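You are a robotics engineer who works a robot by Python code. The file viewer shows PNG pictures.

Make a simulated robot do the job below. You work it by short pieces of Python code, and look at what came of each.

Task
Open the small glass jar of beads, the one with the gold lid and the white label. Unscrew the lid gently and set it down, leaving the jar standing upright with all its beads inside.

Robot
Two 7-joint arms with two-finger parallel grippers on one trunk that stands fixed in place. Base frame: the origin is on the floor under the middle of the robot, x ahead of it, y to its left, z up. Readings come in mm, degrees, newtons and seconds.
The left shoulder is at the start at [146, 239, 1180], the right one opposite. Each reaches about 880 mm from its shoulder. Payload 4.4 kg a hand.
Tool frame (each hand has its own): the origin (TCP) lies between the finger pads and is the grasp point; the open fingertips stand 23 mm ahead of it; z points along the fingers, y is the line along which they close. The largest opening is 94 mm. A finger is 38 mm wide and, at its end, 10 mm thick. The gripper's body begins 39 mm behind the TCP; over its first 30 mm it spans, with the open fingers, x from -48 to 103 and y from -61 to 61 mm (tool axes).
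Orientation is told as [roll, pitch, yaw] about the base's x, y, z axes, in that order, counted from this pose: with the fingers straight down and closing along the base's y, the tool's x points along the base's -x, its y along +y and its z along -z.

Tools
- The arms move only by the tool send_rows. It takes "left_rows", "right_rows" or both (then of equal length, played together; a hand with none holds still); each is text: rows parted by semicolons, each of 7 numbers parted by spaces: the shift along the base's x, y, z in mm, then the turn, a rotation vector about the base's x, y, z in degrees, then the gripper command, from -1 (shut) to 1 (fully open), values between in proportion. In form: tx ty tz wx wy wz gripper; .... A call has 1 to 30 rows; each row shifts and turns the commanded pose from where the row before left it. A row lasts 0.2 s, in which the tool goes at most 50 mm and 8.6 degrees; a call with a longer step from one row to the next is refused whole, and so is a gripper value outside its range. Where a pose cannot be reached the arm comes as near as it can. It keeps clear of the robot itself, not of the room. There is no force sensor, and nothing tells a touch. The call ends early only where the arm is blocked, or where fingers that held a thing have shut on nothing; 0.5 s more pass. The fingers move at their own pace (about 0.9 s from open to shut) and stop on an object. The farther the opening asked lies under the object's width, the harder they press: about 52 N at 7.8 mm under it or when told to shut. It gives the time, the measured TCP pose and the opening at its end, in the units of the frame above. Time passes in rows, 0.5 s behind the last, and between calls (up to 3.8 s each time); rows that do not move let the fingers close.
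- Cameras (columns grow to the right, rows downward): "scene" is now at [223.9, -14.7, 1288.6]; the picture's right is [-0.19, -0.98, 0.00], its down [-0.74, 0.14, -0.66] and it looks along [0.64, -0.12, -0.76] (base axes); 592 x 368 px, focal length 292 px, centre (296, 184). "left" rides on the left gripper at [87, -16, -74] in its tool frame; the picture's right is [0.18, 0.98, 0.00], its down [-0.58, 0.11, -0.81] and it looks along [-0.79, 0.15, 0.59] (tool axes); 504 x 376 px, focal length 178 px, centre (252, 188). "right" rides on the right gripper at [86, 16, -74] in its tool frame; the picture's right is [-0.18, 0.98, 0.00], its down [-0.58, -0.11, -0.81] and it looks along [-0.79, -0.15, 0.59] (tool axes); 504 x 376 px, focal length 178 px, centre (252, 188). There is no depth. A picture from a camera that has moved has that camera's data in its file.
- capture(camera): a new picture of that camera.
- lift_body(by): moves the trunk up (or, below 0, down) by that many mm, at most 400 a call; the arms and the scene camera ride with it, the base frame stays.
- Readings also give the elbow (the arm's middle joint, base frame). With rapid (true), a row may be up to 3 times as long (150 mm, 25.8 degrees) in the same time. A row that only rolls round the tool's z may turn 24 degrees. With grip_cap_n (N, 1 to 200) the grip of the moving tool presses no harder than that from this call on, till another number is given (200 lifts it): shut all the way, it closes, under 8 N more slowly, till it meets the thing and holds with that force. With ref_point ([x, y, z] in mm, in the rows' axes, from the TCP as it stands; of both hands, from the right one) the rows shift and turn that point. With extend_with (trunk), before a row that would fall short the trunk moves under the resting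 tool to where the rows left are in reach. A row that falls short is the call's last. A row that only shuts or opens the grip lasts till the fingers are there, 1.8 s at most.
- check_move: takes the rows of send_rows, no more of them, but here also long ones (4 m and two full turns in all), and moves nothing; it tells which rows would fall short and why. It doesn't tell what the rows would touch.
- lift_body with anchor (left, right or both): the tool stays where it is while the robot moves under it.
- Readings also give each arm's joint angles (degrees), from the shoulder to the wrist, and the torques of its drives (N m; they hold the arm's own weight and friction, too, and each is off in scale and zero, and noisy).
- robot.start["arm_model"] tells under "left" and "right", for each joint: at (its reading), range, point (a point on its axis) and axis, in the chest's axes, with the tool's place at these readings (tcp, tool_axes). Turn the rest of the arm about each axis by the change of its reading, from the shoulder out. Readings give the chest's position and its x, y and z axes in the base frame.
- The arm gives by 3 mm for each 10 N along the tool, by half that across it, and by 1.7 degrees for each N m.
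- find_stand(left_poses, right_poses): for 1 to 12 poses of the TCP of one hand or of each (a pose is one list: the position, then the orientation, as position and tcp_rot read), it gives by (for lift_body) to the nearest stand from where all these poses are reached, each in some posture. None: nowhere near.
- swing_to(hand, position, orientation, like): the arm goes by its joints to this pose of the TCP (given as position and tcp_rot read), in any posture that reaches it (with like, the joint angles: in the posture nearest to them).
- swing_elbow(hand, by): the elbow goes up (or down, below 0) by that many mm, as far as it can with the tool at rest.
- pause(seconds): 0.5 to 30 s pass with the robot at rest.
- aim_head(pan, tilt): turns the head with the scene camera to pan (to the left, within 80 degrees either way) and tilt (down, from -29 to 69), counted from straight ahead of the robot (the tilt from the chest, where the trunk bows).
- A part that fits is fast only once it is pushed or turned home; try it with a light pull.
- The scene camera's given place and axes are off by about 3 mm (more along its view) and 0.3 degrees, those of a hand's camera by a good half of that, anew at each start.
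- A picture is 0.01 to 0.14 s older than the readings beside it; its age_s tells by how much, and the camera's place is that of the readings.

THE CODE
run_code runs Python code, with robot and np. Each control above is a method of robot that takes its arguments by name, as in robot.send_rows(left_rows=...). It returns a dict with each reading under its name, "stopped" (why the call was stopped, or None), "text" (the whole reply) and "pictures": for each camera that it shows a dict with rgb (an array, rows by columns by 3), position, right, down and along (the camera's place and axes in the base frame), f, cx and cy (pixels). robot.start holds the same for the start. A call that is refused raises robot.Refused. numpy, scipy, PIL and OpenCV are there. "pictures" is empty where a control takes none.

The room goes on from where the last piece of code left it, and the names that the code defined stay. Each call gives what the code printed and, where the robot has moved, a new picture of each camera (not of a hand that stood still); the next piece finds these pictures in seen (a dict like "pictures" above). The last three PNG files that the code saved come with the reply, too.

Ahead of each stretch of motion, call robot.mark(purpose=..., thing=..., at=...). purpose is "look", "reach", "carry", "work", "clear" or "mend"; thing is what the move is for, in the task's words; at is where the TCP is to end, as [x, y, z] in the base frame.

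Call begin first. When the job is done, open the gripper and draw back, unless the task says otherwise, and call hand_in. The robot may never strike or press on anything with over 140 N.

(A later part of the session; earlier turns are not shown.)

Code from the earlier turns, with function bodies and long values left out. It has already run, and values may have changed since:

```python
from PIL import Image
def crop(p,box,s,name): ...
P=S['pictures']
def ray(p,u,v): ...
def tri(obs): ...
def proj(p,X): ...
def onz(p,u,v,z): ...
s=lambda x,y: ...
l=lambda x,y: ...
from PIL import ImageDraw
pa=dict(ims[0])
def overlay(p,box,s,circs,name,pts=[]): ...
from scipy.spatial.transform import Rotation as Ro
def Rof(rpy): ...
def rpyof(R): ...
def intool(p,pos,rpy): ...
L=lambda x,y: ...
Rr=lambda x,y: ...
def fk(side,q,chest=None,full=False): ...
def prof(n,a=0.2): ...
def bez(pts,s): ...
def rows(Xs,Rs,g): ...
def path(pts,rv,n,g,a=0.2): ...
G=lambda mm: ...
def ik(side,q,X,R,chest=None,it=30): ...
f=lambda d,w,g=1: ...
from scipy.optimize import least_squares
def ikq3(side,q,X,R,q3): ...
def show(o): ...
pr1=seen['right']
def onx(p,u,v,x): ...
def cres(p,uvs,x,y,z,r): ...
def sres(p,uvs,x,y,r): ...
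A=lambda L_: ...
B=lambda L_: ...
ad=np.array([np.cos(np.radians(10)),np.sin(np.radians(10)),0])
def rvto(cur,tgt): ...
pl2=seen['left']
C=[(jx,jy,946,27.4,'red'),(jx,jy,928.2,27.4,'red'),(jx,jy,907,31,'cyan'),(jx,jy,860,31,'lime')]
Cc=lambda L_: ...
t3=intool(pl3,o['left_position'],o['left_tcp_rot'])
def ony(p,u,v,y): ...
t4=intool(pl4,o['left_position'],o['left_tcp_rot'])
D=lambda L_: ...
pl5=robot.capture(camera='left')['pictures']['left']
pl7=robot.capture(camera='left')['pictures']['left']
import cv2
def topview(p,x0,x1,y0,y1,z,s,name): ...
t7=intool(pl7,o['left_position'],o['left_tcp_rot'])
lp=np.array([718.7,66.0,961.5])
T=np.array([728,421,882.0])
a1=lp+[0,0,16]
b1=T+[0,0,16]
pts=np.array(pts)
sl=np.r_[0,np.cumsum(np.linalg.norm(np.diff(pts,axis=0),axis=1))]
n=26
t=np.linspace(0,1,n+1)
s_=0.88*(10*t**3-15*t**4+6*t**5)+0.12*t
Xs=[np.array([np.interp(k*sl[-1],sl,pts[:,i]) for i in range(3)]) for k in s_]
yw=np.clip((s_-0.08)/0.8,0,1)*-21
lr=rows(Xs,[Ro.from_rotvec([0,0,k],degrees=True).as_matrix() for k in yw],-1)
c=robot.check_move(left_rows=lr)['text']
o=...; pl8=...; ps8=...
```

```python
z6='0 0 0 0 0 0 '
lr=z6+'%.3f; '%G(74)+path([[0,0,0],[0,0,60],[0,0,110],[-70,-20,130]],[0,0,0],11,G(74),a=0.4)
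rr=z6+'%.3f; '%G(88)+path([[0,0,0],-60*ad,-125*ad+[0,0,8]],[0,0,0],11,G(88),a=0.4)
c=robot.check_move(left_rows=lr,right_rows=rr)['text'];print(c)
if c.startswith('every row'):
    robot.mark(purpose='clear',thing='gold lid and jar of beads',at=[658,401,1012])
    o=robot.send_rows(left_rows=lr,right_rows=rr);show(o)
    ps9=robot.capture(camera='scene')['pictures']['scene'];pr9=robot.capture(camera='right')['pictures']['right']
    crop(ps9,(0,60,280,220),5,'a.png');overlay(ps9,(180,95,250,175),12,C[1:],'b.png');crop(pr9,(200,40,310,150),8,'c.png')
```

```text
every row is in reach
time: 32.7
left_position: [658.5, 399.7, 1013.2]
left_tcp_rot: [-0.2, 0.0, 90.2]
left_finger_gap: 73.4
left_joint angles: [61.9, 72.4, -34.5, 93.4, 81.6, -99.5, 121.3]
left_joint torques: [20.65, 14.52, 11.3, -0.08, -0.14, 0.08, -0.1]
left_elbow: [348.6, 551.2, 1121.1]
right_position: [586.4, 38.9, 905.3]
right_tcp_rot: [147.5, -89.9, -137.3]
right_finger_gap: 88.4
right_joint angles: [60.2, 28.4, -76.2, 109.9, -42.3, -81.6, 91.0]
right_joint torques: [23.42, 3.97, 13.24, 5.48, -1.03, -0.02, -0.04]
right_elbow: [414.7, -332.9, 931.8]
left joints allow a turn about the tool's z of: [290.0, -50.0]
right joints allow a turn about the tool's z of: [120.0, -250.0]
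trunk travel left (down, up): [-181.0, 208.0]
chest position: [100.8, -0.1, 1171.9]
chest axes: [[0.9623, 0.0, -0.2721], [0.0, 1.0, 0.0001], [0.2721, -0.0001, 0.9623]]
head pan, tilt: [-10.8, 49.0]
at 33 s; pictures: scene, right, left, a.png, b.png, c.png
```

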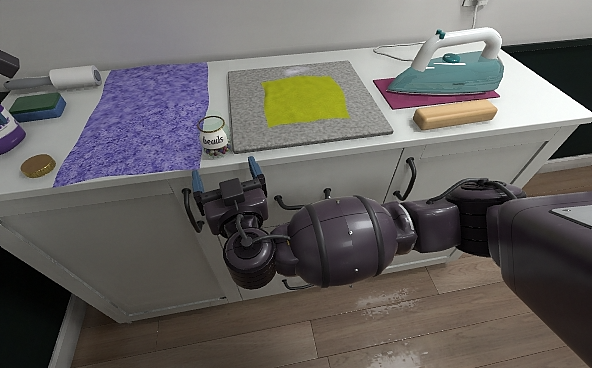

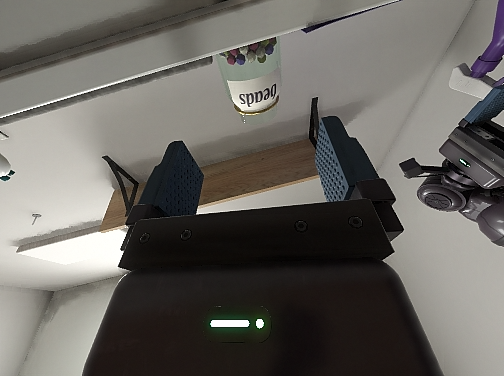

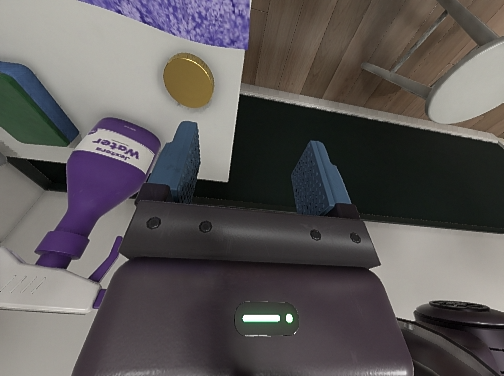

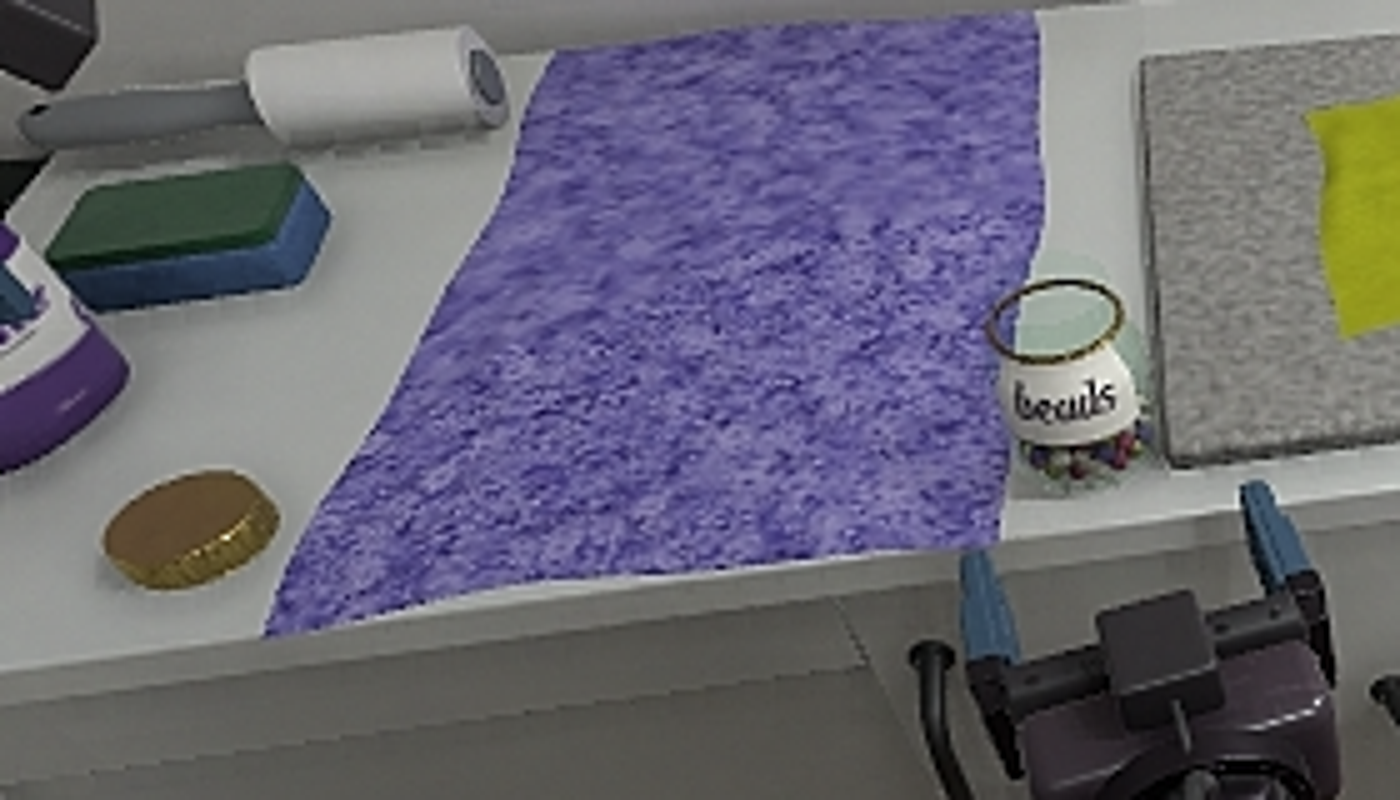

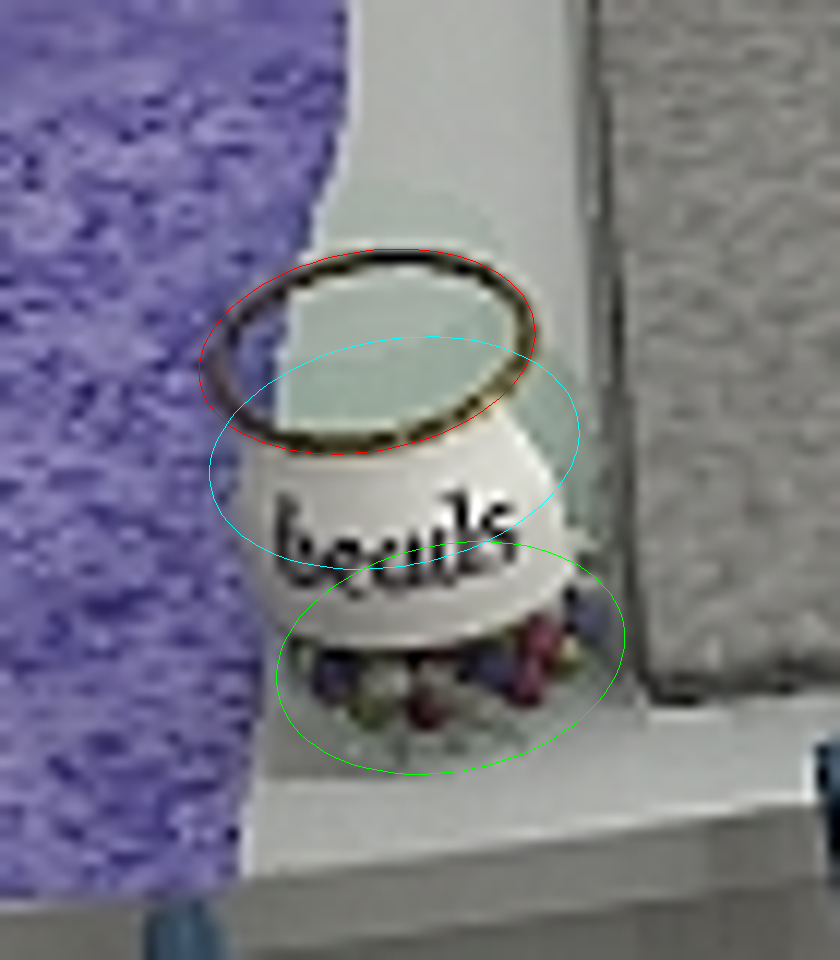

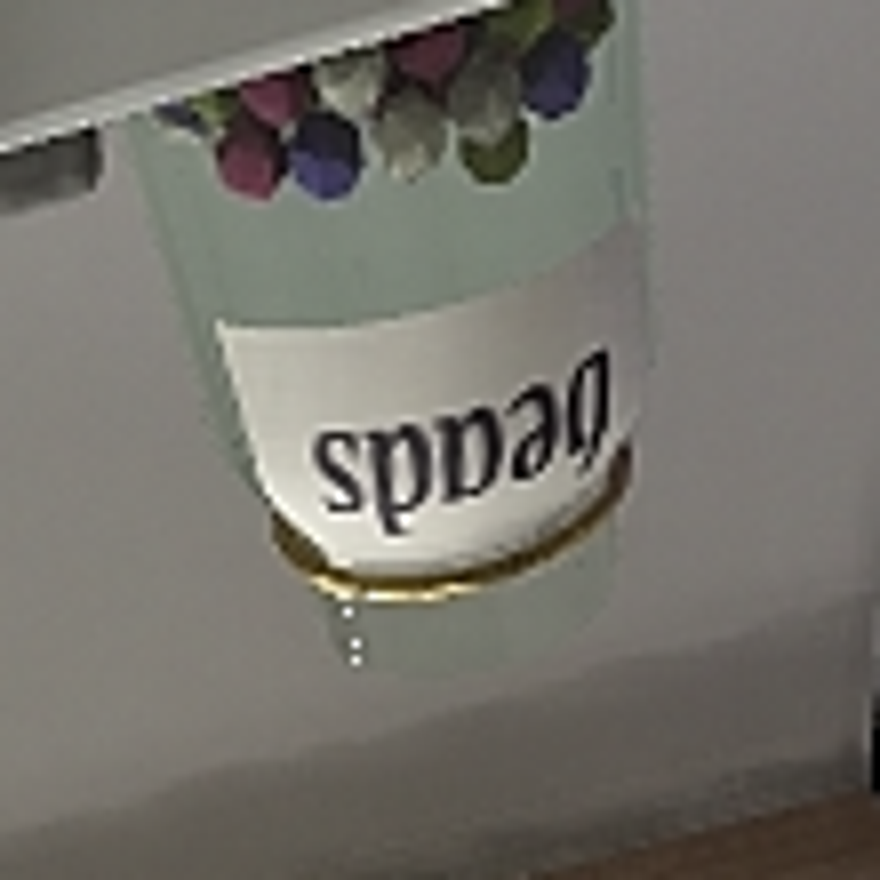

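Request:
hand_in()

```text
Handed in.
```

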